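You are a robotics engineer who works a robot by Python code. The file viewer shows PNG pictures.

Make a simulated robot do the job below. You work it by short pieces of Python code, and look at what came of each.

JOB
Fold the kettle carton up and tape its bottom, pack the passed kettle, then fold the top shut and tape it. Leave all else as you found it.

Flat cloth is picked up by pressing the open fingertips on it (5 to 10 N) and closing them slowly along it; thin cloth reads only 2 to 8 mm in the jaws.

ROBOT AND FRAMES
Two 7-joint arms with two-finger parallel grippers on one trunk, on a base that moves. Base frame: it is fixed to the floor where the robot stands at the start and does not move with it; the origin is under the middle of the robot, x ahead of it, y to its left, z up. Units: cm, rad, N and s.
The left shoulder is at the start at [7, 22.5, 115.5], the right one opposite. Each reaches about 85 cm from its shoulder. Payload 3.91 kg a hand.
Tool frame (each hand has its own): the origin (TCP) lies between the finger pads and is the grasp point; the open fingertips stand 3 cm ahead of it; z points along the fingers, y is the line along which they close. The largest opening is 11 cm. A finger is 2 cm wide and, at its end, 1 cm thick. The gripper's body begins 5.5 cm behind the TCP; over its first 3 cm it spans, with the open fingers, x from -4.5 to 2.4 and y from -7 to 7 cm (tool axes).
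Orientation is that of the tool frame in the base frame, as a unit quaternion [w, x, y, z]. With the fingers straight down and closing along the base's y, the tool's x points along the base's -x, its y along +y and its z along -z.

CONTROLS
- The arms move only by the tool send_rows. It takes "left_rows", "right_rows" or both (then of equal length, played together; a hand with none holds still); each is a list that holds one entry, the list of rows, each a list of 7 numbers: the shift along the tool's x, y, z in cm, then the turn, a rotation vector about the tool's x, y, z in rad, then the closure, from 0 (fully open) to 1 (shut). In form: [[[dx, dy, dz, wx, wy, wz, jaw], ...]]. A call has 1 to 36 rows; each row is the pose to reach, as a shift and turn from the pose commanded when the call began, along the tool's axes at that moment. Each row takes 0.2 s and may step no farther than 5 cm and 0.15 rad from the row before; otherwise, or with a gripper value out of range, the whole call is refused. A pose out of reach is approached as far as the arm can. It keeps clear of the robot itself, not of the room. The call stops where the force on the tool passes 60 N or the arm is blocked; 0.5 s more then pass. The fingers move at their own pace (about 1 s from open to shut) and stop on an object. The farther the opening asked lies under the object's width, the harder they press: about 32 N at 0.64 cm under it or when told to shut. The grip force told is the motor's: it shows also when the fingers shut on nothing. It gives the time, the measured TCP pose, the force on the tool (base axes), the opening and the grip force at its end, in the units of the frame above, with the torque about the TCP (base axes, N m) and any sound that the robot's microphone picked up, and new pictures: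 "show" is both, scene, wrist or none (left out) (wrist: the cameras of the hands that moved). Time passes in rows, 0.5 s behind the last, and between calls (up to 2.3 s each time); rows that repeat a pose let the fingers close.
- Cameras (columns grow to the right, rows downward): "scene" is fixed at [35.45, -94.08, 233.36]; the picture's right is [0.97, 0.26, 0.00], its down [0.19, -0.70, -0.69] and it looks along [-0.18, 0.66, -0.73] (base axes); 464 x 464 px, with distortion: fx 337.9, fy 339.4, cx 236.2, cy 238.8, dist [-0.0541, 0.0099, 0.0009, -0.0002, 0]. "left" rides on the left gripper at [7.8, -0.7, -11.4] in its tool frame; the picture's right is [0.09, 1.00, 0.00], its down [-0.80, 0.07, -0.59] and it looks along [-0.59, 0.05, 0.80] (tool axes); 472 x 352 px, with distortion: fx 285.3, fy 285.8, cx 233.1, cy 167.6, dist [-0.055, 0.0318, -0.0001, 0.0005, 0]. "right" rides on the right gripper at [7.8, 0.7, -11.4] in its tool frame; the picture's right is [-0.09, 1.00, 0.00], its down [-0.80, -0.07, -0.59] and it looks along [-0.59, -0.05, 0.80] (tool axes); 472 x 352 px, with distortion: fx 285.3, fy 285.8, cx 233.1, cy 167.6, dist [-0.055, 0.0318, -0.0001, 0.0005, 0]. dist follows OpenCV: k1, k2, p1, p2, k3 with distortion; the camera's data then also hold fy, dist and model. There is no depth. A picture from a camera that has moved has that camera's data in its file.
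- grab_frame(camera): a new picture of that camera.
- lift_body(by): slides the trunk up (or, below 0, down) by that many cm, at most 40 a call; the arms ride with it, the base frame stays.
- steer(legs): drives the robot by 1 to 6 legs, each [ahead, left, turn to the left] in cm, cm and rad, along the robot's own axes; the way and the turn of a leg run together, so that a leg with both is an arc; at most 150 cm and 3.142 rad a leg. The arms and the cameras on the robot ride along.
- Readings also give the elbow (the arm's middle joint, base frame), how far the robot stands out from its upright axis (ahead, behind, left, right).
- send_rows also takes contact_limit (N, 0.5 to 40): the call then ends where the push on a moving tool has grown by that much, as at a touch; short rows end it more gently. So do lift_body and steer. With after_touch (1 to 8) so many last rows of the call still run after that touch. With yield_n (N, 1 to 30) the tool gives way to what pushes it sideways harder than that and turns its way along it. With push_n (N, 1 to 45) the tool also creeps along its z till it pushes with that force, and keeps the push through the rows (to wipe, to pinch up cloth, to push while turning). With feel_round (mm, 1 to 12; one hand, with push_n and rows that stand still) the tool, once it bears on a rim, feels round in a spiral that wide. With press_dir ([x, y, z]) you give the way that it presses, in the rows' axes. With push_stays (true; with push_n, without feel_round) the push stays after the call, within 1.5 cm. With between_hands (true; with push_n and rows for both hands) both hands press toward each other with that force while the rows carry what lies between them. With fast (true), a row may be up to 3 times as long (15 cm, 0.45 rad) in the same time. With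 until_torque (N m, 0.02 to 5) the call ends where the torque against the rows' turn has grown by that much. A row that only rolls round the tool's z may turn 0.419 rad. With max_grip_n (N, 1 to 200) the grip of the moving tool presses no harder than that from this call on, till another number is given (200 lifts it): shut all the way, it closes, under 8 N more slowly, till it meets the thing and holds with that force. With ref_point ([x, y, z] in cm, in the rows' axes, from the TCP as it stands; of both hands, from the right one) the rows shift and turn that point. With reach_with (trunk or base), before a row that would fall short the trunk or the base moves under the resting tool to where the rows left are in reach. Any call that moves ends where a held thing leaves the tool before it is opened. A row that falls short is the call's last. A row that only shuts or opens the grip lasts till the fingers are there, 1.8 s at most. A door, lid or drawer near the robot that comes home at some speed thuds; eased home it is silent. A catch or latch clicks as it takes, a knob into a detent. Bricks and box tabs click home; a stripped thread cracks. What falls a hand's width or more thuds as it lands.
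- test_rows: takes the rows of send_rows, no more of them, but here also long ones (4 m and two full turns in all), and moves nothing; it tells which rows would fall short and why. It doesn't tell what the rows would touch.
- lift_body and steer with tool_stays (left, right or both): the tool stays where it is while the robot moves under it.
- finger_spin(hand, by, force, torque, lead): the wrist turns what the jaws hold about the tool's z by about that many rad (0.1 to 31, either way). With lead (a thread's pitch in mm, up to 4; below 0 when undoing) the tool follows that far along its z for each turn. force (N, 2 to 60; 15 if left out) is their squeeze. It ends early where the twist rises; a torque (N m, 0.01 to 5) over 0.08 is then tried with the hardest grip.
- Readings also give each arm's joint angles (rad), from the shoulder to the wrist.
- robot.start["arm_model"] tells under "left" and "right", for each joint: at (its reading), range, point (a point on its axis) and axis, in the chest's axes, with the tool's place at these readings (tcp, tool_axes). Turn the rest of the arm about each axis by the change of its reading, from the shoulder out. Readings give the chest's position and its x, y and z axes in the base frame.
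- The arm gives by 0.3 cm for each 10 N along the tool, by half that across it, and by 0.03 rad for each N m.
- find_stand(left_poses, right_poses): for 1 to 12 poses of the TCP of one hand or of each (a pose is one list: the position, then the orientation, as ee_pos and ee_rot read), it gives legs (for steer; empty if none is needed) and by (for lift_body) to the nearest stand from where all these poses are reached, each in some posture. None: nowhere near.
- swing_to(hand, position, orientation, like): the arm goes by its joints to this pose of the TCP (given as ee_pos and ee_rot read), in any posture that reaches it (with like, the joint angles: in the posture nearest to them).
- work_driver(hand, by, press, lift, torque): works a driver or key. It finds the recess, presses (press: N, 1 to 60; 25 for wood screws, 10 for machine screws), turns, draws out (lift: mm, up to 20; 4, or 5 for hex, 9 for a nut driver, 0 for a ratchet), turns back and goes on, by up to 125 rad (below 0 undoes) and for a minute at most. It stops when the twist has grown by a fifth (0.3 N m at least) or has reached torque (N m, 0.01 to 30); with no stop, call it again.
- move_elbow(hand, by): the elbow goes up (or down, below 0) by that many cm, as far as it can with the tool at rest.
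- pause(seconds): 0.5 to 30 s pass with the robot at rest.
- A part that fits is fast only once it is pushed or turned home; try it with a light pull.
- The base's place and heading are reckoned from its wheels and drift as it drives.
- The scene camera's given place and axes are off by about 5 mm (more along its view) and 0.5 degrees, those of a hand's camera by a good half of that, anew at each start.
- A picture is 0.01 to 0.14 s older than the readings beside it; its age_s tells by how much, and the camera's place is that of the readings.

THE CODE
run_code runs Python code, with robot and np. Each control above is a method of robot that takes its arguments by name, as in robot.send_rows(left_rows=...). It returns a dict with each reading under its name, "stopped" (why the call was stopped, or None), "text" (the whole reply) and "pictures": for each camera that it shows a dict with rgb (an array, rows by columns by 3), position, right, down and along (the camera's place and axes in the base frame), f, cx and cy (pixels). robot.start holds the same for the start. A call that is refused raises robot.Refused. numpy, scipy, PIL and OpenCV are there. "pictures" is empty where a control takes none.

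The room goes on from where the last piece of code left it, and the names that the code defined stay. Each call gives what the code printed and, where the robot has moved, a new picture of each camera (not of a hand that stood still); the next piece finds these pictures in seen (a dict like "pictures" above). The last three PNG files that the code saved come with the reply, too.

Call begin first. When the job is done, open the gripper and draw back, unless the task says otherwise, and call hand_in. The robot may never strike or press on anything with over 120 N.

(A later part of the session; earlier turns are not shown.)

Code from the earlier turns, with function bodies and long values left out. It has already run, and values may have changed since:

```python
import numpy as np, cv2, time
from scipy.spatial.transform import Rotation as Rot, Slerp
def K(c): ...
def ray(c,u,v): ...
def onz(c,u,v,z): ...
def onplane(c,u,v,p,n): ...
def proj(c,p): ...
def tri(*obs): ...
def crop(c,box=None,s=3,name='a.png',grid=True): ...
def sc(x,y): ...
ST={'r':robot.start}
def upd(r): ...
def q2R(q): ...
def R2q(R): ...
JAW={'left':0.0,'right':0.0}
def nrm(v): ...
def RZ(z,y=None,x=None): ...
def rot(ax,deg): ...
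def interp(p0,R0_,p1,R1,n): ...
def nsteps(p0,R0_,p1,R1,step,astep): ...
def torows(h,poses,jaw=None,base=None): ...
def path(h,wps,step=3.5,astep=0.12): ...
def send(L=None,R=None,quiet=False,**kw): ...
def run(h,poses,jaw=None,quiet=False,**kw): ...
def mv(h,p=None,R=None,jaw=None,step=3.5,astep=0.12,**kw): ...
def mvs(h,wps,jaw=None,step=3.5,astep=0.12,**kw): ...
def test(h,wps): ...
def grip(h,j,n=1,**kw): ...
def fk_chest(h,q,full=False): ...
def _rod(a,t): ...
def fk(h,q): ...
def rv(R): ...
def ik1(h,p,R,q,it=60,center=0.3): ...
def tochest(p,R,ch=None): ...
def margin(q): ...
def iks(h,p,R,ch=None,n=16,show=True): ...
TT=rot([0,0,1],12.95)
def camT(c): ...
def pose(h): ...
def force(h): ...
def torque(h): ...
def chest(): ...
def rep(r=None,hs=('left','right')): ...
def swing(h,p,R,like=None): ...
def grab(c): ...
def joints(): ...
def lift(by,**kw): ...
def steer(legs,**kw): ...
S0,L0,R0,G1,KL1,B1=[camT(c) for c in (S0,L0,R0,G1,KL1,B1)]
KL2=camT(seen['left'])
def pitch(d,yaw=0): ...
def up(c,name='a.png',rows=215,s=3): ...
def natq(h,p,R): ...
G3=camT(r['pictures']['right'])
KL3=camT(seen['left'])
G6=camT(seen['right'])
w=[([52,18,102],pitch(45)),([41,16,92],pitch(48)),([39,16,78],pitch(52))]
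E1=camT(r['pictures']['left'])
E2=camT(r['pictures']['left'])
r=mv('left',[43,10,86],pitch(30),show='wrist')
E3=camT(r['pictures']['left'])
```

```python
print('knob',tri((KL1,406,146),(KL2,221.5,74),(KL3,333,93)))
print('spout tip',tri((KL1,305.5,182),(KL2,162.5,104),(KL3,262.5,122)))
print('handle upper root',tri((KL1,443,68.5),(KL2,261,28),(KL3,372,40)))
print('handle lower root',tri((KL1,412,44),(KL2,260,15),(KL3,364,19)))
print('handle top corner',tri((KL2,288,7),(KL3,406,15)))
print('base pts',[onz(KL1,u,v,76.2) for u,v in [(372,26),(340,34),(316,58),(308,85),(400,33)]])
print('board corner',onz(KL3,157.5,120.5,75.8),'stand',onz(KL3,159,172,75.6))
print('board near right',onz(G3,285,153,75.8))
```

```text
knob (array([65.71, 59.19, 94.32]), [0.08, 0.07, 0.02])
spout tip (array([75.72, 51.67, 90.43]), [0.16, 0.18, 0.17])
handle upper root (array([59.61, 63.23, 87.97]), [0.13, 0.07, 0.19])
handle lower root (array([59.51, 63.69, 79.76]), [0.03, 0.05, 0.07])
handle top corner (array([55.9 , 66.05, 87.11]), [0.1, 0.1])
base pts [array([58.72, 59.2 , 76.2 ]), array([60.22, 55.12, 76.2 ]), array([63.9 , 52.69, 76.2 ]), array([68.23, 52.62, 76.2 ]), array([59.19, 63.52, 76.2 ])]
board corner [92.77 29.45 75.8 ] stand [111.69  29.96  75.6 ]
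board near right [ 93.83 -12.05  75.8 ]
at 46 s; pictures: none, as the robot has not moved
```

```python
def CH(u,v,z): return (np.array([u,v,z],float),np.eye(3))
def best(h,p,R,ch,n=8):
    o=iks(h,p,R,ch,n=n,show=False)
    return [(round(x[0],2),x[1].round(1).tolist(),x[2].round(0).tolist()) for x in o[:2]]
HL=RZ([1,0,0],x=[0,1,0]); HR=RZ([1,0,0],x=[0,-1,0])
for ch in (CH(10,-4,115),CH(0,-4,115),CH(0,-4,125)):
    print('chest',ch[0])
    print(' L A',best('left',[46,22,75.8],HL,ch))
    print(' R A',best('right',[46,-5,76.8],HR,ch))
    print(' R B',best('right',[46,20,93],HR,ch))
Q=rot([0,1,0],90)
for ch in (CH(10,-4,144),CH(20,-4,144),CH(0,-4,144)):
    print('chest',ch[0])
    print(' L C',best('left',[57,9,113],Q@HL,ch))
    print(' R C',best('right',[75,-2,113],Q@HR,ch))
```

```text
chest [ 10.  -4. 115.]
 L A [(0.42, [-0.5, 0.8, -0.7, 1.9, 1.1, 0.2, -1.0], [6.0, 39.0, 95.0]), (0.31, [-0.8, 0.0, 0.1, 1.9, -0.0, 0.5, -1.5], [-4.0, 19.0, 93.0])]
 R A [(0.48, [-0.5, 0.1, -0.9, 1.7, 0.9, 0.4, -1.6], [4.0, -27.0, 88.0])]
 R B []
chest [  0.  -4. 115.]
 L A [(0.58, [-0.3, 0.7, -0.7, 1.7, 0.9, 0.1, -1.0], [2.0, 37.0, 92.0]), (0.52, [-0.5, 0.1, 0.0, 1.8, 0.1, 0.3, -1.4], [-7.0, 22.0, 88.0])]
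 R A [(0.48, [-0.1, 0.1, -0.9, 1.5, 0.9, 0.2, -1.5], [4.0, -27.0, 85.0]), (0.11, [1.2, -0.0, -2.4, 1.6, -0.7, -1.9, 1.5], [35.0, -25.0, 104.0])]
 R B []
chest [  0.  -4. 125.]
 L A [(0.64, [-0.4, 0.2, -0.2, 1.4, 0.3, 0.5, -1.2], [-2.0, 25.0, 97.0]), (0.44, [-0.1, 0.6, -0.9, 1.2, 1.0, 0.2, -0.7], [6.0, 33.0, 99.0])]
 R A [(0.35, [-0.0, -0.0, -0.9, 1.0, 1.0, 0.3, -1.2], [7.0, -24.0, 95.0])]
 R B []
chest [ 10.  -4. 144.]
 L C [(0.33, [1.9, 0.5, -2.1, 1.7, -1.1, 0.2, 1.2], [43.0, 31.0, 151.0])]
 R C [(0.09, [1.1, -0.3, -0.1, 0.4, -0.5, -1.6, -0.7], [43.0, -17.0, 134.0]), (0.04, [1.0, -0.4, -0.2, 0.6, 0.1, -1.6, -1.2], [42.0, -16.0, 132.0])]
chest [ 20.  -4. 144.]
 L C [(0.32, [1.9, 0.6, -2.1, 2.1, -1.1, 0.0, 1.4], [51.0, 34.0, 151.0])]
 R C [(0.3, [1.7, -0.1, -2.1, 1.0, -1.2, 0.4, 1.2], [56.0, -22.0, 148.0]), (0.08, [0.6, -0.2, -0.5, 1.2, 0.4, -1.9, -1.4], [45.0, -19.0, 122.0])]
chest [  0.  -4. 144.]
 L C [(0.3, [1.8, 0.3, -2.1, 1.3, -1.2, 0.3, 1.0], [35.0, 26.0, 149.0]), (0.01, [0.6, -0.0, -0.3, 1.4, 0.4, -2.0, -1.7], [25.0, 17.0, 120.0])]
 R C []
at 46 s; pictures: none, as the robot has not moved
```

```python
def track(h,poses,q,chs):
    ms=[];els=[];qs=[]
    for i,(p,R) in enumerate(poses):
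        ch=chs[i] if isinstance(chs,list) else chs
        q,e,pts=ik1(h,*tochest(p,R,ch),q,it=14 if i else 50)
        ms.append(margin(q) if e<0.3 else -round(e,1)); els.append(ch[0]+pts[3]); qs.append(q)
    return np.array(ms),np.array(els),np.array(qs)
def standpath(yl,yr,vl=9,vr=-7,uN=56,zN=113,n=10):
    # hands on flaps; tube centre v=3
    RL=rot([0,0,1],-yl)@HL; RR=rot([0,0,1],yr)@HR
    L=[];Rr_=[]
    for a in np.linspace(0,90,5):
        s=1-np.cos(np.radians(a))
        L.append((np.array([45,3+vl+13*(1-s),75.8]),RL)); Rr_.append((np.array([45,3+vr-5*(1-s),76+18*np.sin(np.radians(a))]),RR))
    m0=np.array([45,3,84.9]); m1=np.array([uN+9,3,zN])
    for t in np.linspace(0,1,n+1)[1:]:
        Q=rot([0,1,0],90*t); m=m0+(m1-m0)*t
        L.append((m+Q@np.array([0,vl,-9.05]),Q@RL)); Rr_.append((m+Q@np.array([0,vr,9.05]),Q@RR))
    return L,Rr_
for yl,yr in((0,20),(25,25),(35,35)):
  for u0,u1 in((0,12),(10,10),(5,18)):
    L,Rr_=standpath(yl,yr)
    chs=[CH(u0,-2,122)]*5+[CH(u0+(u1-u0)*t,-2,122+22*t) for t in np.linspace(0,1,11)[1:]]
    ml,el,ql=track('left',L,[-0.3,0.7,-0.7,1.7,0.9,0.1,-1.0],chs); mr,er,qr=track('right',Rr_,[-0.1,0.1,-0.9,1.5,0.9,0.2,-1.5],chs)
    print(yl,yr,u0,u1,'\n L',ml,el[:,1].max().round(),'\n R',mr)
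```

```text
0 20 0 12 
 L [ 0.66  0.67  0.66  0.65  0.63  0.68  0.72  0.61  0.5   0.42  0.37  0.36  0.31  0.08 -6.3 ] 35.0 
 R [0.81 0.78 0.59 0.48 0.47 0.43 0.42 0.45 0.51 0.53 0.33 0.15 0.05 0.02 0.04]
0 20 10 10 
 L [ 0.56  0.57  0.57  0.57  0.57  0.61  0.63  0.51  0.41  0.34  0.31  0.32  0.3   0.07 -5.8 ] 36.0 
 R [0.7  0.65 0.44 0.33 0.32 0.27 0.26 0.29 0.36 0.48 0.26 0.1  0.03 0.03 0.08]
0 20 5 18 
 L [ 0.61  0.62  0.62  0.61  0.6   0.64  0.66  0.52  0.41  0.31  0.25  0.23  0.23  0.05 -8.2 ] 35.0 
 R [ 0.76  0.7   0.5   0.4   0.38  0.33  0.31  0.31  0.35  0.44  0.26  0.07 -0.5  -1.2   0.  ]
25 25 0 12 
 L [0.84 0.84 0.84 0.85 0.85 0.88 0.73 0.61 0.5  0.43 0.39 0.41 0.36 0.23 0.18] 46.0 
 R [0.86 0.77 0.58 0.47 0.46 0.42 0.42 0.45 0.52 0.65 0.34 0.13 0.08 0.07 0.04]
25 25 10 10 
 L [0.65 0.65 0.66 0.68 0.7  0.76 0.62 0.5  0.4  0.34 0.32 0.36 0.37 0.23 0.18] 47.0 
 R [0.75 0.63 0.43 0.32 0.3  0.25 0.24 0.28 0.36 0.51 0.29 0.11 0.09 0.08 0.07]
25 25 5 18 
 L [0.74 0.74 0.75 0.76 0.77 0.8  0.65 0.52 0.4  0.31 0.25 0.23 0.26 0.25 0.18] 48.0 
 R [0.82 0.69 0.49 0.38 0.37 0.32 0.29 0.3  0.35 0.46 0.24 0.08 0.12 0.16 0.19]
35 35 0 12 
 L [0.94 0.94 0.95 0.95 0.96 0.91 0.78 0.66 0.56 0.49 0.46 0.46 0.49 0.36 0.26] 47.0 
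 R [0.96 0.78 0.58 0.47 0.45 0.43 0.43 0.48 0.56 0.68 0.5  0.36 0.29 0.24 0.21]
35 35 10 10 
 L [0.72 0.72 0.74 0.77 0.79 0.78 0.66 0.55 0.46 0.4  0.38 0.4  0.48 0.36 0.25] 48.0 
 R [0.86 0.62 0.42 0.3  0.27 0.24 0.25 0.29 0.39 0.53 0.53 0.39 0.31 0.26 0.22]
35 35 5 18 
 L [0.83 0.83 0.84 0.86 0.88 0.83 0.69 0.56 0.46 0.37 0.31 0.29 0.3  0.35 0.29] 49.0 
 R [0.95 0.69 0.49 0.38 0.35 0.31 0.3  0.32 0.38 0.48 0.52 0.38 0.31 0.28 0.27]
at 46 s; pictures: none, as the robot has not moved
```

```python
YAW=32
RLg=rot([0,0,1],-YAW)@HL; RRg=rot([0,0,1],YAW)@HR
mv('left',[40,22,92],pitch(40),quiet=True)
lift(-8)
w=[([40,20,80],RLg)]
test('left',w); mvs('left',w)
w=[([44,-24,94],pitch(35)),([39,-12,80],RRg)]
test('right',w); mvs('right',w)
joints()
```

```text
L p [40.07 21.47 84.27] z [ 0.64  0.   -0.77] x [-0.77  0.01 -0.64] F [0.4 0.5 0.6] T [ 0.04 -0.03 -0.01] gap 11.0 g 0.1
R p [ 62.22 -34.25  95.77] z [ 0.18  0.   -0.98] x [-0.98 -0.01 -0.18] F [-0.4 -0.   0.3] T [0.   0.02 0.03] gap 10.99 g 0.0
  extra {'stops so far': 1}
every row is in reach
L p [39.89 20.14 79.83] z [ 0.85 -0.53  0.01] x [ 0.53  0.85 -0.  ] F [ 0.7 -0.9 -1.1] T [ 0.02 -0.03  0.04] gap 11.0 g 0.1
  extra {'stops so far': 1}
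right hand would fall short: row 3, 4, 5, 6, 7, 8, 9, 10 (row 3: joint 4, 5 at its end (1 is at the shoulder); short by 3.5 cm and 0.07 rad; another posture of the arm reaches the last pose; with reach_with the robot looks for a place from which the rows are in reach)
R p [ 47.44 -26.04  94.41] z [ 0.5   0.   -0.87] x [-0.87  0.   -0.5 ] F [0.1 0.7 0.7] T [-0.02 -0.01 -0.01] gap 10.99 g 0.1
  extra {'right hand out of reach, approached as far as the arm can': 'row 5 (row 5: joint 4 at its end (1 is at the shoulder); short by 0.6 cm and 0.017 rad)', 'stops so far': 1}
left [-0.4   1.1  -1.04  1.67  1.04  0.64 -0.67] elbow [ 12.  42. 108.]
right [ 1.6   1.13 -1.81  2.51 -1.3  -0.68  2.89] elbow [ 32. -55. 122.]
base [10.4  -6.41] hd 0.63 chest [ 10.31  -6.25 122.53] [-72.1, 21.9]
at 54 s; pictures: scene, right, left
```

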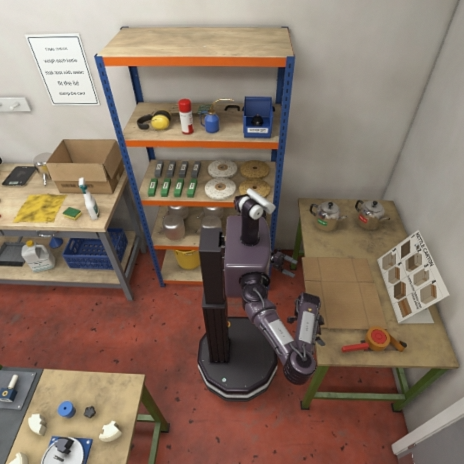

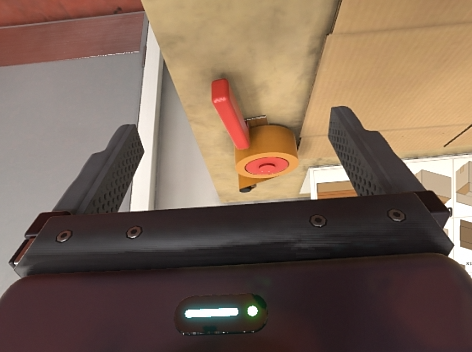

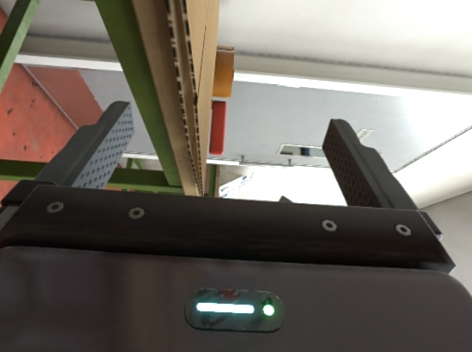

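```python
def ok(h,wps,verbose=True):
    ps=path(h,wps,10,0.3)
    r=robot.test_rows(**{h+'_rows':[torows(h,ps[:36])]})
    good='every row is in reach' in r['text']
    if not good and verbose: print('TEST:',r['text'])
    return good
def go(h,wps,**kw):
    if not ok(h,wps): raise RuntimeError('not in reach')
    r=mvs(h,wps,**kw)
    if r.get('stopped') and not kw.get('contact_limit'): raise RuntimeError('stopped')
    return r
def elbow(h,by):
    r=upd(robot.move_elbow(hand=h,by=by))
    if r.get('stopped'): print(r['stopped'])
    print(h,np.array(ST['r'][h+'_joint angles']),'elbow',(TT.T@np.array(ST['r'][h+'_elbow'])).round(0)); return r
go('right',[([56,-24,96],pitch(65))])
elbow('right',-25)
w=[([46,-18,90],rot([0,0,1],15)@RZ([1,0,-.3],x=[0,-1,-.6])),([39,-12,80],RRg)]
go('right',w); joints()
```

```text
R p [ 56.46 -23.84  95.87] z [ 0.91  0.   -0.42] x [-0.42 -0.   -0.91] F [-0.7  0.2 -0.5] T [ 0.02 -0.03 -0.03] gap 10.99 g 0.1
  extra {'stops so far': 1}
right [-0.28  0.6  -0.55  2.37  0.7  -0.81  0.12] elbow [ 12. -45.  97.]
R p [ 38.83 -12.36  80.07] z [0.85 0.52 0.01] x [ 0.52 -0.85 -0.  ] F [-0.5  1.3  0.1] T [-0.02 -0.03 -0.01] gap 10.99 g 0.0
  extra {'stops so far': 1}
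left [-0.4   1.11 -1.04  1.68  1.04  0.63 -0.67] elbow [ 12.  42. 108.]
right [-0.38  0.72 -1.11  1.81  0.79  0.46 -1.23] elbow [ 10. -47. 100.]
base [10.4  -6.42] hd 0.63 chest [ 10.2   -6.04 122.03] [-71.7, 22.3]
at 64 s; pictures: scene, right
```

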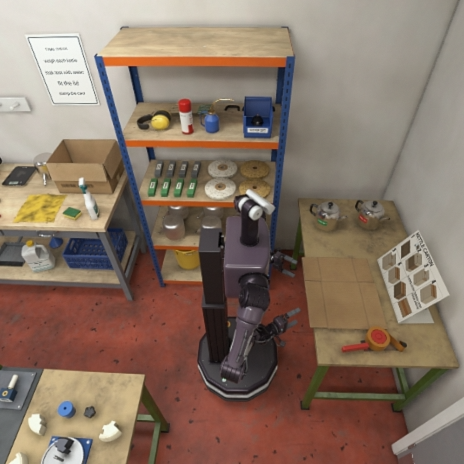

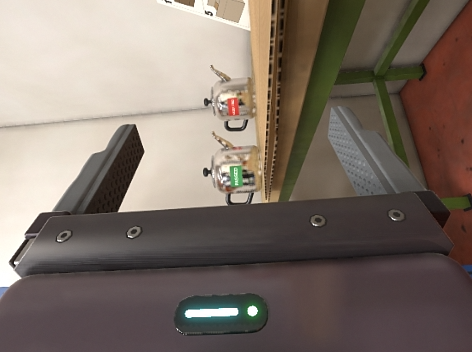

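```python
CMD={}
def sync(*hs,wait=0.5):
    if wait: upd(robot.pause(seconds=wait))
    for h in hs or ('left','right'): CMD[h]=pose(h)
def cmd(h): return CMD[h][0].copy(),CMD[h][1].copy()
def torows(h,poses,jaw=None,base=None):
    p0,R0_=cmd(h) if base is None else base
    rows=[]
    for ps in poses:
        j=ps[2] if len(ps)>2 else (JAW[h] if jaw is None else jaw)
        rows.append([float(x) for x in list(R0_.T@(ps[0]-p0))+list(Rot.from_matrix(R0_.T@ps[1]).as_rotvec())+[j]])
    return rows
def path(h,wps,step=3.5,astep=0.12):
    p,R=cmd(h); out=[]
    for w in wps:
        p1=p if w[0] is None else np.array(w[0],float); R1=R if w[1] is None else w[1]
        out+=interp(p,R,p1,R1,nsteps(p,R,p1,R1,step,astep)); p,R=p1,R1
    return out
def rep(r=None,hs=('left','right')):
    s=ST['r']
    if r is not None and r.get('stopped'): print('STOPPED:',r['stopped'])
    for h in hs:
        p,R=pose(h)
        print(h[0].upper(),'p',p,'z',R[:,2],'x',R[:,0],'F',force(h).round(1),'T',torque(h),'gap',s[h+'_finger_gap'],'g',s[h+'_gripper_force'])
    if r is not None:
        known=set(robot.start.keys())|{'stops so far'}
        ex={k:v for k,v in r.items() if k not in known and 'allow a turn' not in k and not k.startswith('stopped')}
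        if ex: print('  extra',ex)
def send(L=None,R=None,quiet=False,**kw):
    a={}
    if L is not None: a['left_rows']=[L]
    if R is not None: a['right_rows']=[R]
    r=upd(robot.send_rows(**a,**kw))
    short=any('out of reach' in k for k in r)
    r['short']=short
    hs=[h for h,x in(('left',L),('right',R)) if x is not None]
    for h,x in(('left',L),('right',R)):
        if x is None: continue
        JAW[h]=x[-1][6]
        p,Rm=cmd(h); CMD[h]=(p+Rm@np.array(x[-1][:3]),Rm@Rot.from_rotvec(x[-1][3:6]).as_matrix())
    rr={k:v for k,v in r.items() if k!='short'}
    if not quiet or r.get('stopped') or short or any('sound' in k or 'leant' in k for k in r): rep(rr,hs)
    if r.get('stopped') or short or 'push_n' in kw or 'yield_n' in kw or 'reach_with' in kw: sync(*hs)
    return r
def run(h,poses,jaw=None,quiet=False,**kw):
    for i in range(0,len(poses),36):
        rows=torows(h,poses[i:i+36],jaw)
        r=send(**{('L' if h=='left' else 'R'):rows},quiet=quiet or i+36<len(poses),**kw)
        if r.get('stopped') or r['short']: break
    return r
def run2(PL,PR,quiet=False,**kw):
    assert len(PL)==len(PR)
    for i in range(0,len(PL),36):
        r=send(L=torows('left',PL[i:i+36]),R=torows('right',PR[i:i+36]),quiet=quiet or i+36<len(PL),**kw)
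        if r.get('stopped') or r['short']: break
    return r
def ok2(PL,PR):
    k=max(1,int(np.ceil(len(PL)/36))); 
    r=robot.test_rows(left_rows=[torows('left',PL[::-1][::k][::-1])],right_rows=[torows('right',PR[::-1][::k][::-1])])
    good='every row is in reach' in r['text']
    if not good: print('TEST:',r['text'])
    return good
def path2(wl,wr,step=3.5,astep=0.12):
    pl,Rl=cmd('left');pr,Rr_=cmd('right');PL=[];PR=[]
    for a,b in zip(wl,wr):
        pl1=pl if a[0] is None else np.array(a[0],float); Rl1=Rl if a[1] is None else a[1]
        pr1=pr if b[0] is None else np.array(b[0],float); Rr1=Rr_ if b[1] is None else b[1]
        n=max(nsteps(pl,Rl,pl1,Rl1,step,astep),nsteps(pr,Rr_,pr1,Rr1,step,astep))
        PL+=interp(pl,Rl,pl1,Rl1,n);PR+=interp(pr,Rr_,pr1,Rr1,n);pl,Rl,pr,Rr_=pl1,Rl1,pr1,Rr1
    return PL,PR
def go(h,wps,**kw):
    if not ok(h,wps): raise RuntimeError('not in reach')
    r=mvs(h,wps,**kw)
    if (r.get('stopped') and not kw.get('contact_limit')) or r['short']: raise RuntimeError('stopped')
    return r
def go2(wl,wr,step=3.5,astep=0.12,**kw):
    PL,PR=path2(wl,wr,step,astep)
    if not ok2(PL,PR): raise RuntimeError('not in reach')
    r=run2(PL,PR,**kw)
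    if (r.get('stopped') and not kw.get('contact_limit')) or r['short']: raise RuntimeError('stopped')
    return r
def rel(h,d,R=None,**kw): 
    p,Rm=cmd(h); return go(h,[(p+np.array(d,float),Rm if R is None else R@Rm)],**kw)
def lift(by,**kw):
    r=upd(robot.lift_body(by=by,**kw)); rep(r)
    st=kw.get('tool_stays'); hs=[h for h in('left','right') if st not in(h,'both')]
    if hs: sync(*hs)
    return r
def steer(legs,**kw):
    r=upd(robot.steer(legs=legs,**kw)); rep(r)
    st=kw.get('tool_stays'); hs=[h for h in('left','right') if st not in(h,'both')]
    if hs: sync(*hs)
    return r
def swing(h,p,R,like=None):
    kw={} if like is None else {'like':[float(x) for x in like]}
    r=upd(robot.swing_to(hand=h,position=[float(x) for x in TT@np.array(p,float)],orientation=R2q(TT@R),**kw)); rep(r,[h]); sync(h); return r
def wait(s=0.6,hs=('left','right')):
    r=upd(robot.pause(seconds=s)); rep(r,hs); return r
def gapj(g): return float(np.clip(1-g/11,0,1))
sync(wait=1); rep()
JAW['left']=JAW['right']=gapj(3)
go2([([43,22,76.2],RLg)],[([43,-7,76.2],RRg)]); wait()
A1=grab('left');A2=grab('right')
crop(A1,(130,40,340,215),5,'a.png');crop(A2,(130,40,340,215),5,'b.png')
```

```text
L p [39.95 20.16 80.  ] z [ 0.85 -0.53  0.01] x [ 0.53  0.85 -0.01] F [-0.8 -0.9  0.1] T [-0.01 -0.02  0.  ] gap 11.0 g 0.1
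R p [ 38.83 -12.36  80.07] z [0.85 0.52 0.01] x [ 0.52 -0.85 -0.  ] F [ 0.6  0.3 -0.5] T [-0.03 -0.01 -0.04] gap 10.99 g 0.0
L p [42.97 21.67 76.23] z [ 0.85 -0.53  0.  ] x [0.53 0.85 0.01] F [ 0.1 -0.2 -0.2] T [-0.02  0.05  0.  ] gap 2.99 g 0.0
R p [42.82 -7.03 76.17] z [ 0.85  0.53 -0.01] x [ 0.53 -0.85 -0.  ] F [0.  0.2 0.4] T [-0.01  0.    0.  ] gap 3.03 g 0.0
L p [43.01 21.69 76.24] z [ 0.85 -0.53  0.  ] x [0.53 0.85 0.01] F [-0.2  0.7 -0.4] T [-0.01 -0.04 -0.01] gap 2.99 g 0.3
R p [42.82 -7.04 76.17] z [ 0.85  0.53 -0.01] x [ 0.53 -0.85 -0.  ] F [-0.2  0.   0.4] T [-0.   -0.02  0.04] gap 3.03 g 0.1
  extra {'left_mean force': [-0.15, 0.05, 0.13], 'right_mean force': [0.05, -0.15, 0.1]}
at 68 s; pictures: scene, right, left, a.png, b.png
```

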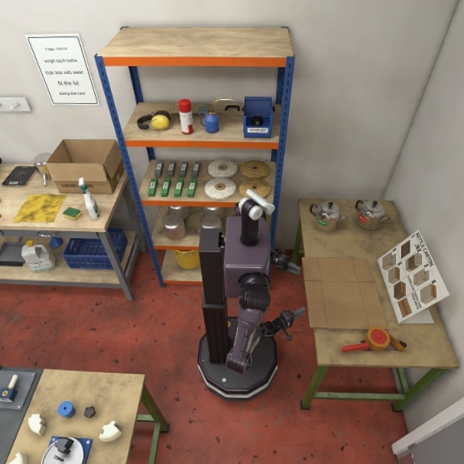

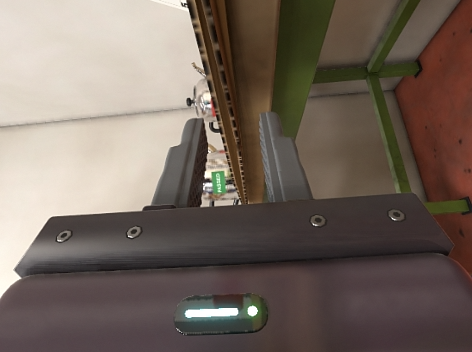

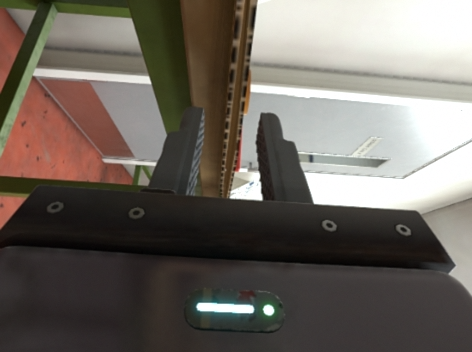

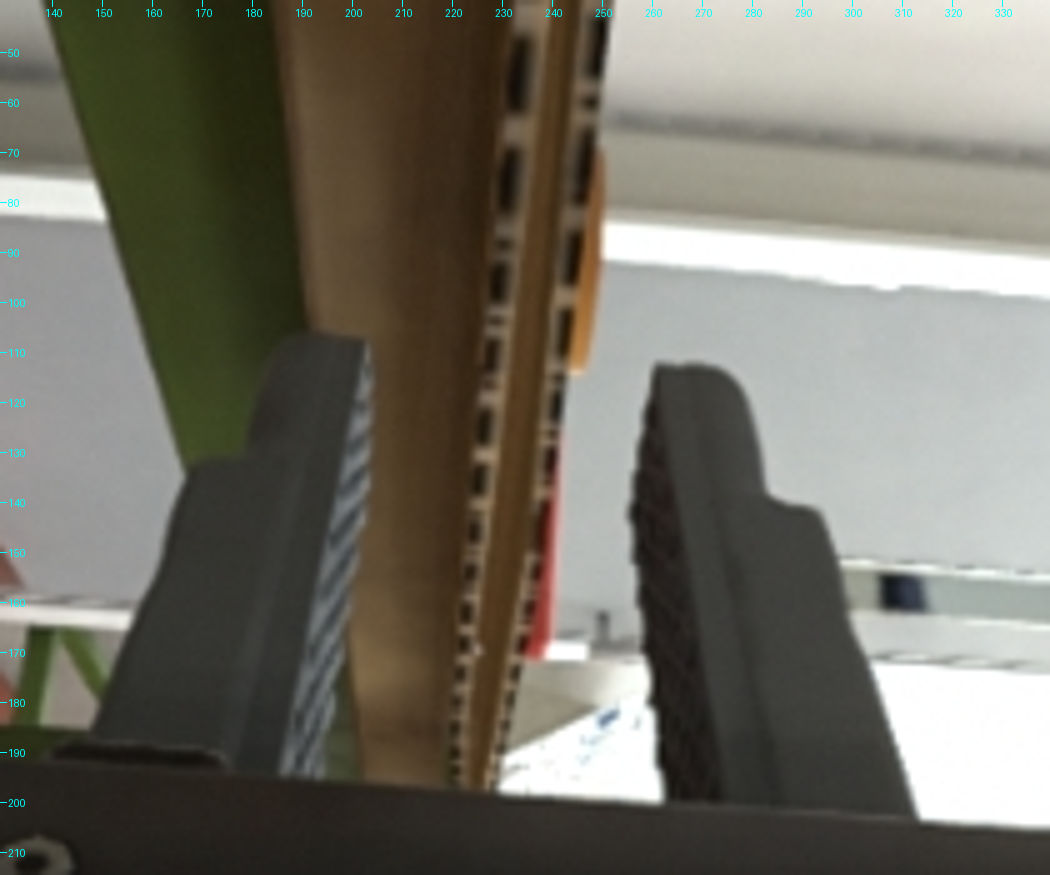

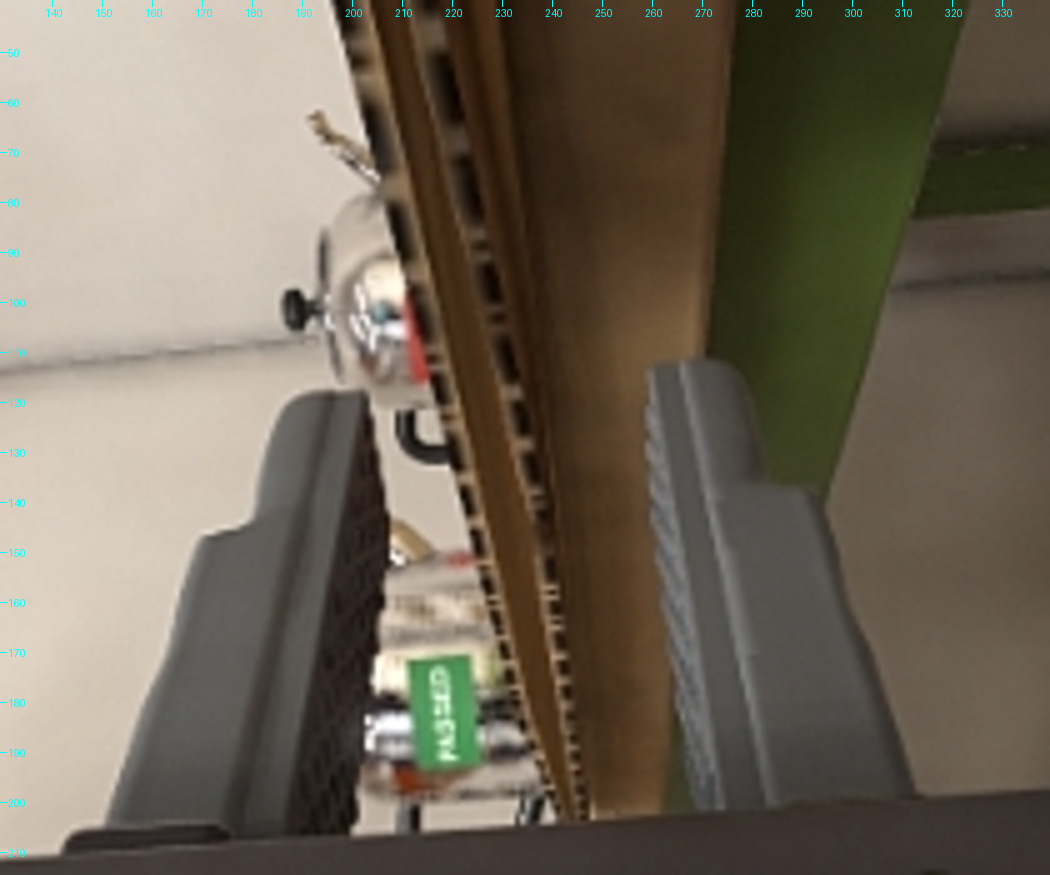

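```python
r=mv('left',[46.6,22,76.3],RLg,step=0.6,contact_limit=3)
if r.get('stopped'): rel('left',[-0.35,0,0])
r=mv('right',[46.6,-8,76.4],RRg,step=0.6,contact_limit=3)
if r.get('stopped'): rel('right',[-0.35,0,0])
send(L=[[0,0,0,0,0,0,1]]*2,R=[[0,0,0,0,0,0,1]]*2,max_grip_n=12)
wait(0.8)
```

```text
L p [46.52 21.88 76.4 ] z [ 0.85 -0.53  0.  ] x [0.53 0.85 0.01] F [-1.   0.3  0.5] T [0.03 0.01 0.  ] gap 2.99 g 0.2
R p [46.6  -7.74 76.45] z [ 0.85  0.53 -0.01] x [ 0.53 -0.85 -0.  ] F [-1.9 -0.2  0.4] T [ 0.03 -0.03  0.01] gap 3.0 g 0.1
L p [46.51 21.79 76.58] z [ 0.85 -0.53  0.01] x [0.53 0.85 0.01] F [-1.3  0.3  5. ] T [-0.25 -0.03  0.01] gap 0.98 g 16.1
R p [46.59 -7.82 76.8 ] z [0.85 0.53 0.  ] x [ 0.53 -0.85  0.  ] F [-3.9 -0.8  7.6] T [-0.   -0.1  -0.02] gap 1.02 g 9.9
  extra {'left_mean force': [-0.55, 0.27, 2.09], 'right_mean force': [-2.46, -0.57, 2.74]}
L p [46.51 21.79 76.58] z [ 0.85 -0.53  0.01] x [0.53 0.85 0.01] F [-1.3  0.3  5.2] T [-0.19 -0.07 -0.02] gap 0.98 g 15.7
R p [46.59 -7.82 76.8 ] z [0.85 0.53 0.  ] x [ 0.53 -0.85  0.  ] F [-3.3 -0.6  6.3] T [-0.04 -0.06 -0.03] gap 1.02 g 10.3
  extra {'left_mean force': [-1.11, 0.67, 4.34], 'right_mean force': [-2.91, -0.77, 6.98]}
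at 75 s; pictures: scene, right, left
```

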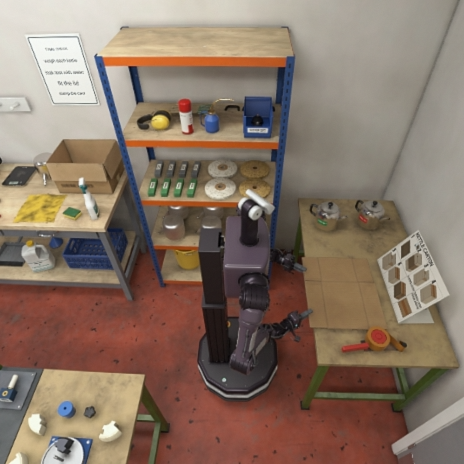

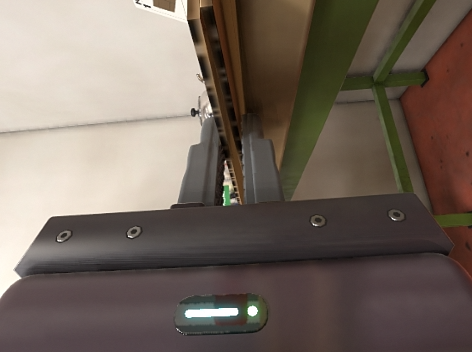

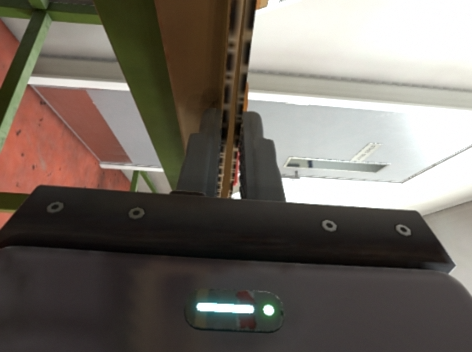

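```python
pl,_=cmd('left');pr,_=cmd('right')
go2([(pl+[-1,0,0.2],None)],[(pr+[-1,0,0.3],None)],step=0.5); wait(1)
A1=grab('left');A2=grab('right')
crop(A1,(130,0,340,215),5,'a.png');crop(A2,(130,0,340,215),5,'b.png')
```

```text
L p [45.49 21.85 76.57] z [ 0.85 -0.53  0.  ] x [0.53 0.85 0.  ] F [ 0.6 -1.6  2. ] T [-0.26 -0.04  0.06] gap 0.98 g 15.5
R p [45.64 -7.81 76.75] z [ 0.85  0.53 -0.  ] x [ 0.53 -0.85  0.  ] F [1.1 0.5 1.2] T [-0.08 -0.09 -0.04] gap 1.01 g 9.8
L p [45.48 21.85 76.56] z [ 0.85 -0.53  0.  ] x [0.53 0.85 0.  ] F [ 1.  -2.2  2.5] T [-0.24 -0.07  0.01] gap 0.98 g 15.9
R p [45.64 -7.81 76.75] z [ 0.85  0.53 -0.  ] x [ 0.53 -0.85  0.01] F [0.6 1.6 3.8] T [-0.11 -0.08 -0.01] gap 0.96 g 18.0
  extra {'left_mean force': [1.17, -1.54, 2.44], 'right_mean force': [0.88, 1.33, 2.29]}
at 77 s; pictures: scene, right, left, a.png, b.png
```

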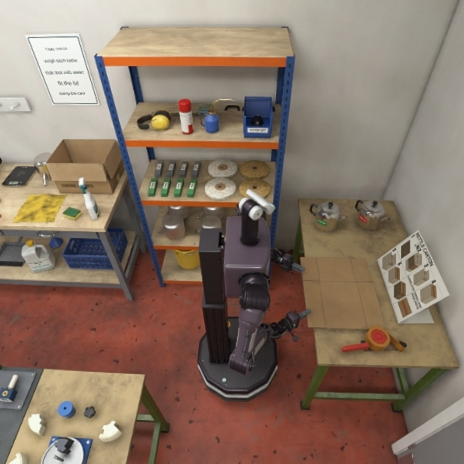

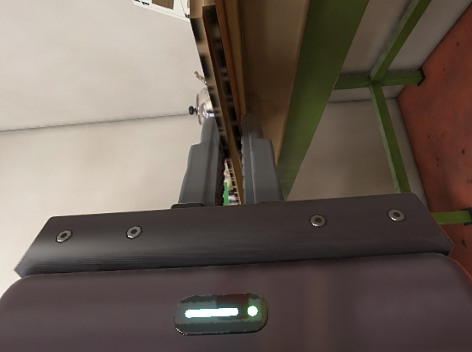

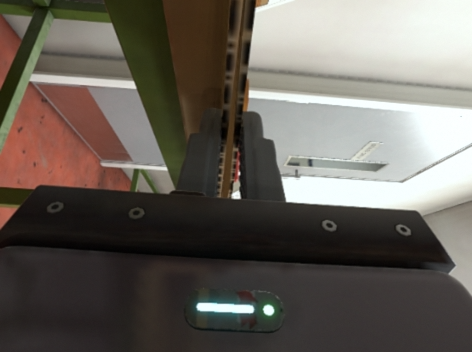

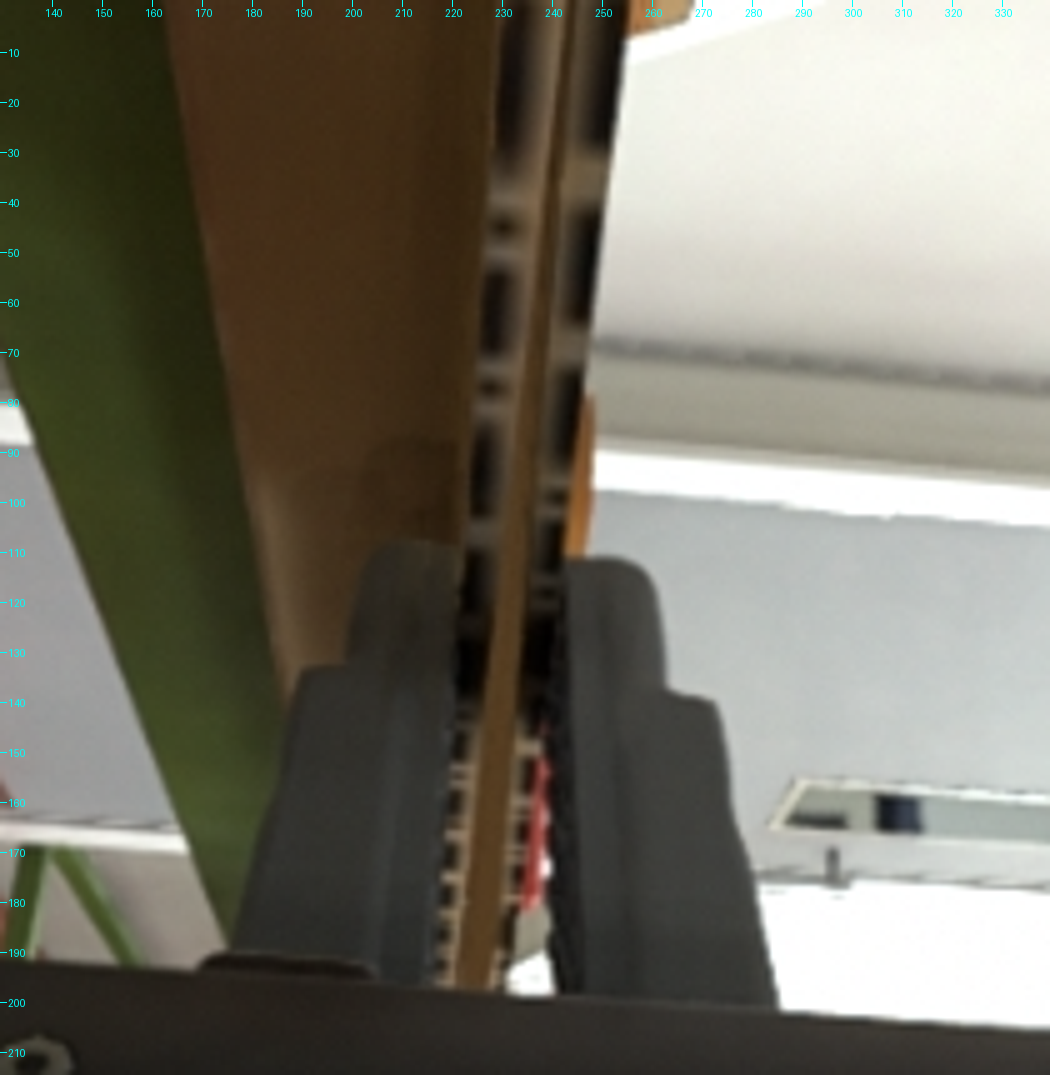

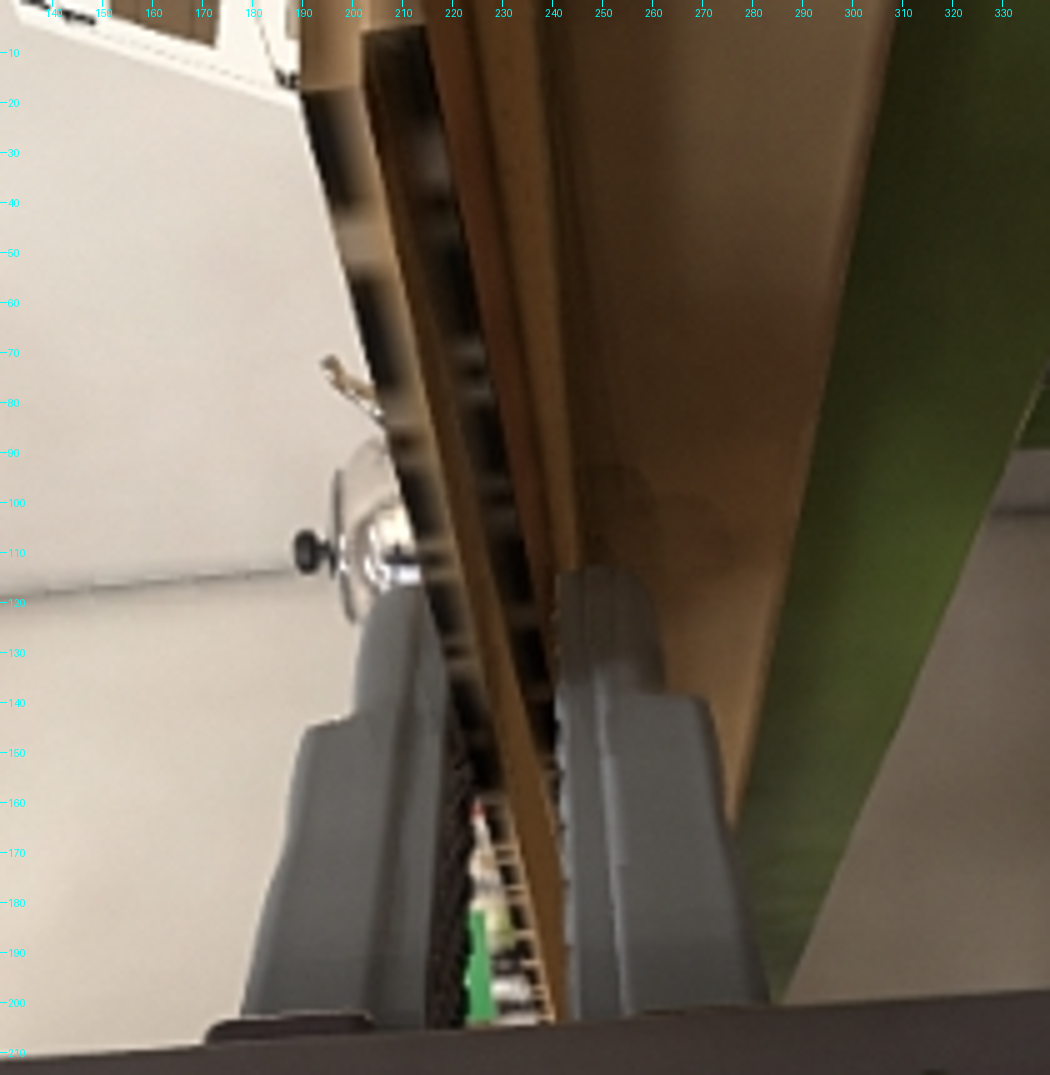

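```python
pl,_=cmd('left');pr,_=cmd('right')
go2([(pl+[-3.5,0,0.1],None)],[(pr+[-3.5,0,0.1],None)],step=0.7); wait(0.6)
grip('left',gapj(3),2)
go('left',[([38.5,21,76.5],None)])
go('left',[([38.5,13,76.5],None)])
A1=grab('left');A2=grab('right')
crop(A1,(130,0,340,215),5,'a.png');crop(A2,(130,0,340,215),5,'b.png')
```

```text
L p [41.97 21.79 76.51] z [ 0.85 -0.53  0.  ] x [0.53 0.85 0.01] F [0.2 0.6 0. ] T [-0.18 -0.04 -0.1 ] gap 0.98 g 16.0
R p [42.11 -7.77 76.87] z [ 0.85  0.53 -0.01] x [ 0.53 -0.85  0.  ] F [-0.7  0.3 -0.6] T [-0.1  -0.06 -0.08] gap 0.95 g 17.6
L p [41.98 21.79 76.51] z [ 0.85 -0.53  0.  ] x [0.53 0.85 0.01] F [-0.5  0.3 -0.3] T [-0.12 -0.   -0.03] gap 0.98 g 16.3
R p [42.12 -7.77 76.88] z [ 0.85  0.53 -0.01] x [ 0.53 -0.85  0.  ] F [-0.6 -0.4 -1.5] T [-0.11 -0.03 -0.02] gap 0.95 g 18.4
  extra {'left_mean force': [-0.33, -0.28, 0.06], 'right_mean force': [-0.01, 0.4, -0.87]}
L p [41.94 21.81 76.65] z [ 0.85 -0.53 -0.  ] x [0.53 0.85 0.01] F [-0.6 -0.2  0.7] T [ 0.01 -0.04  0.03] gap 2.99 g 0.1
  extra {'left_mean force': [0.0, -0.04, 0.03], 'right_mean force': [-0.17, -0.09, -0.7]}
L p [38.44 20.85 76.54] z [ 0.85 -0.53 -0.  ] x [0.53 0.85 0.01] F [ 0.4 -0.1 -0.8] T [-0.   -0.01 -0.01] gap 2.99 g 0.0
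L p [38.53 12.89 76.42] z [ 0.85 -0.53 -0.  ] x [0.53 0.85 0.01] F [ 0.4  0.1 -0.4] T [0.   0.   0.01] gap 2.99 g 0.1
at 83 s; pictures: scene, right, left, a.png, b.png
```

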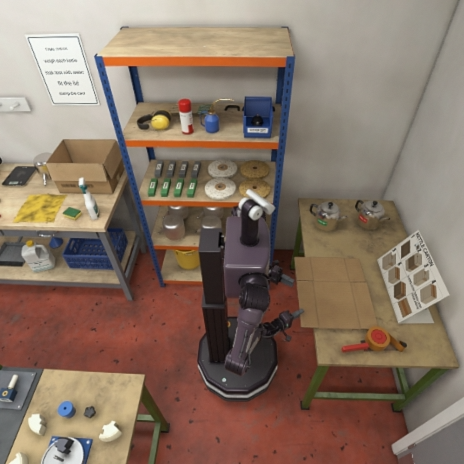

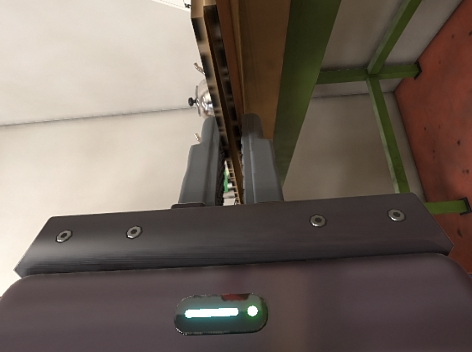

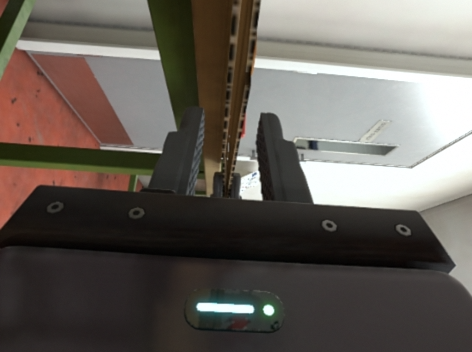

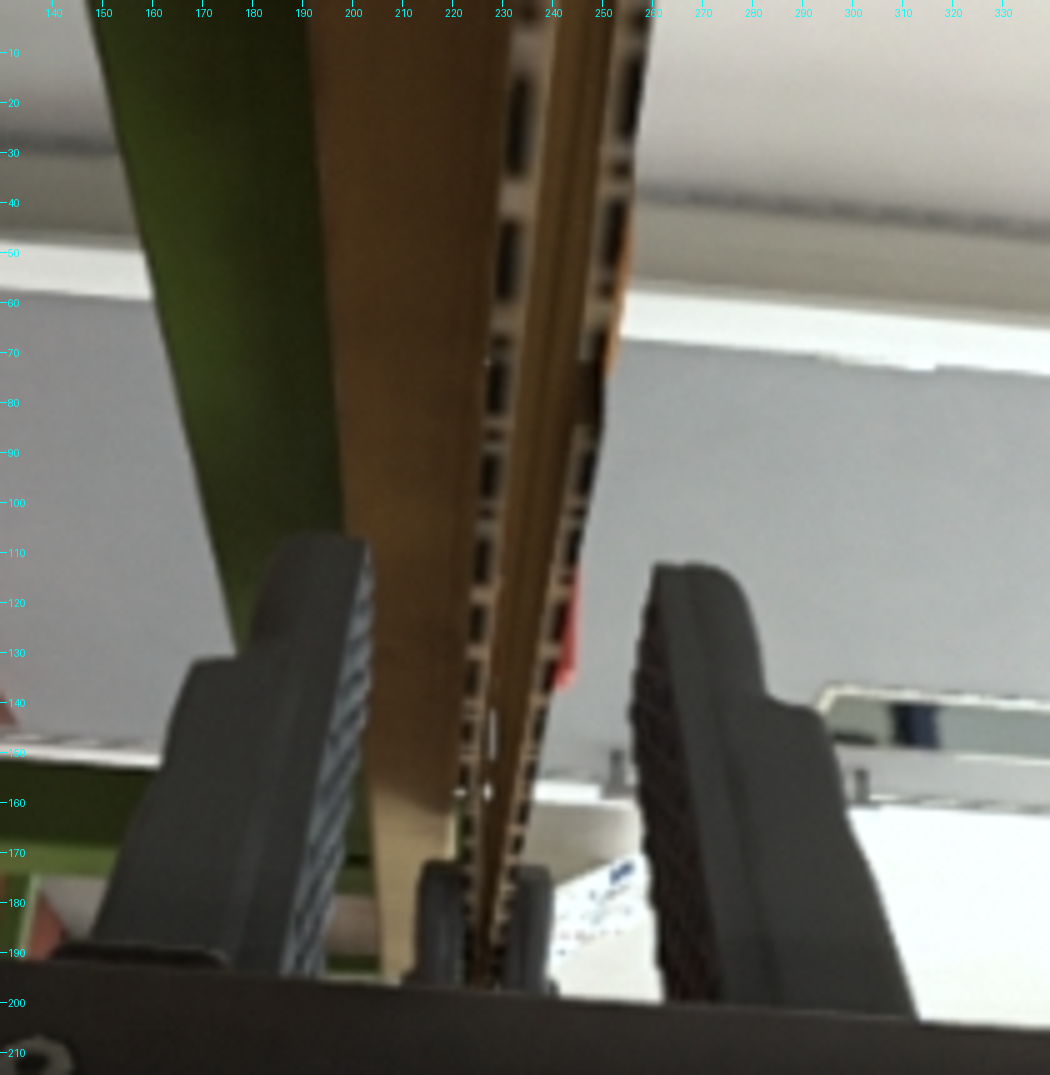

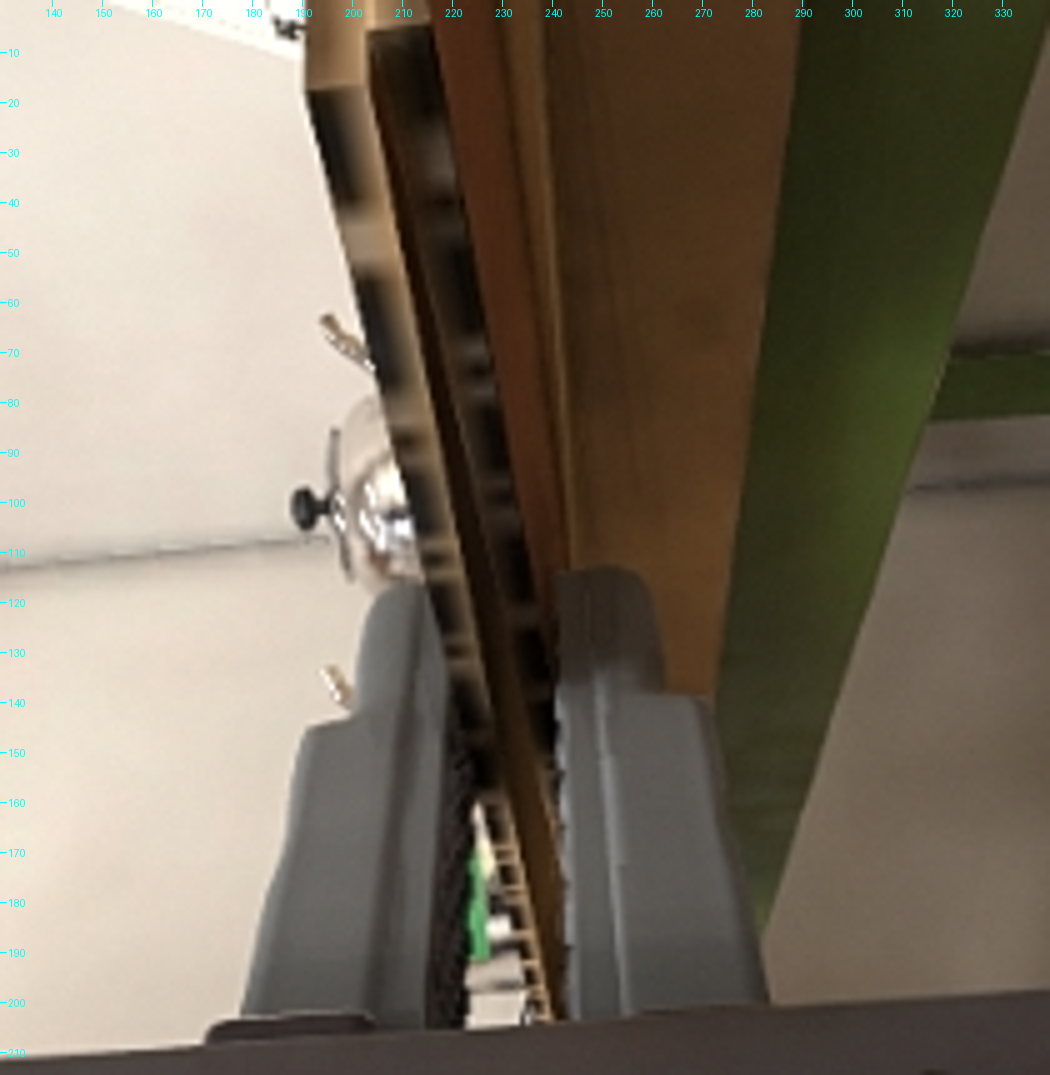

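```python
def about(ps,c,ax,deg):
    Q=rot(ax,deg); c=np.array(c,float); return (c+Q@(ps[0]-c),Q@ps[1])
pR0=cmd('right')
for a in (6.5,13):
    go('right',[about(pR0,[52.2,0,76.7],[0,1,0],a)],astep=0.04,quiet=True); wait(0.8,['right'])
A1=grab('left')
crop(A1,(130,0,340,215),5,'a.png')
```

```text
R p [42.15 -7.89 77.92] z [ 0.84  0.53 -0.1 ] x [ 0.53 -0.85 -0.05] F [ 0.2 -0.5 -0.6] T [-0.18 -0.25 -0.04] gap 0.96 g 17.7
  extra {'left_mean force': [-0.14, -0.08, -0.11], 'right_mean force': [0.6, 0.02, -0.25]}
R p [42.37 -8.06 78.93] z [ 0.83  0.53 -0.19] x [ 0.52 -0.85 -0.1 ] F [-0.8 -0.1  1. ] T [-0.11 -0.28 -0.05] gap 1.04 g 14.3
  extra {'left_mean force': [-0.05, 0.23, 0.06], 'right_mean force': [-0.49, -0.4, -0.26]}
at 86 s; pictures: scene, right, a.png
```

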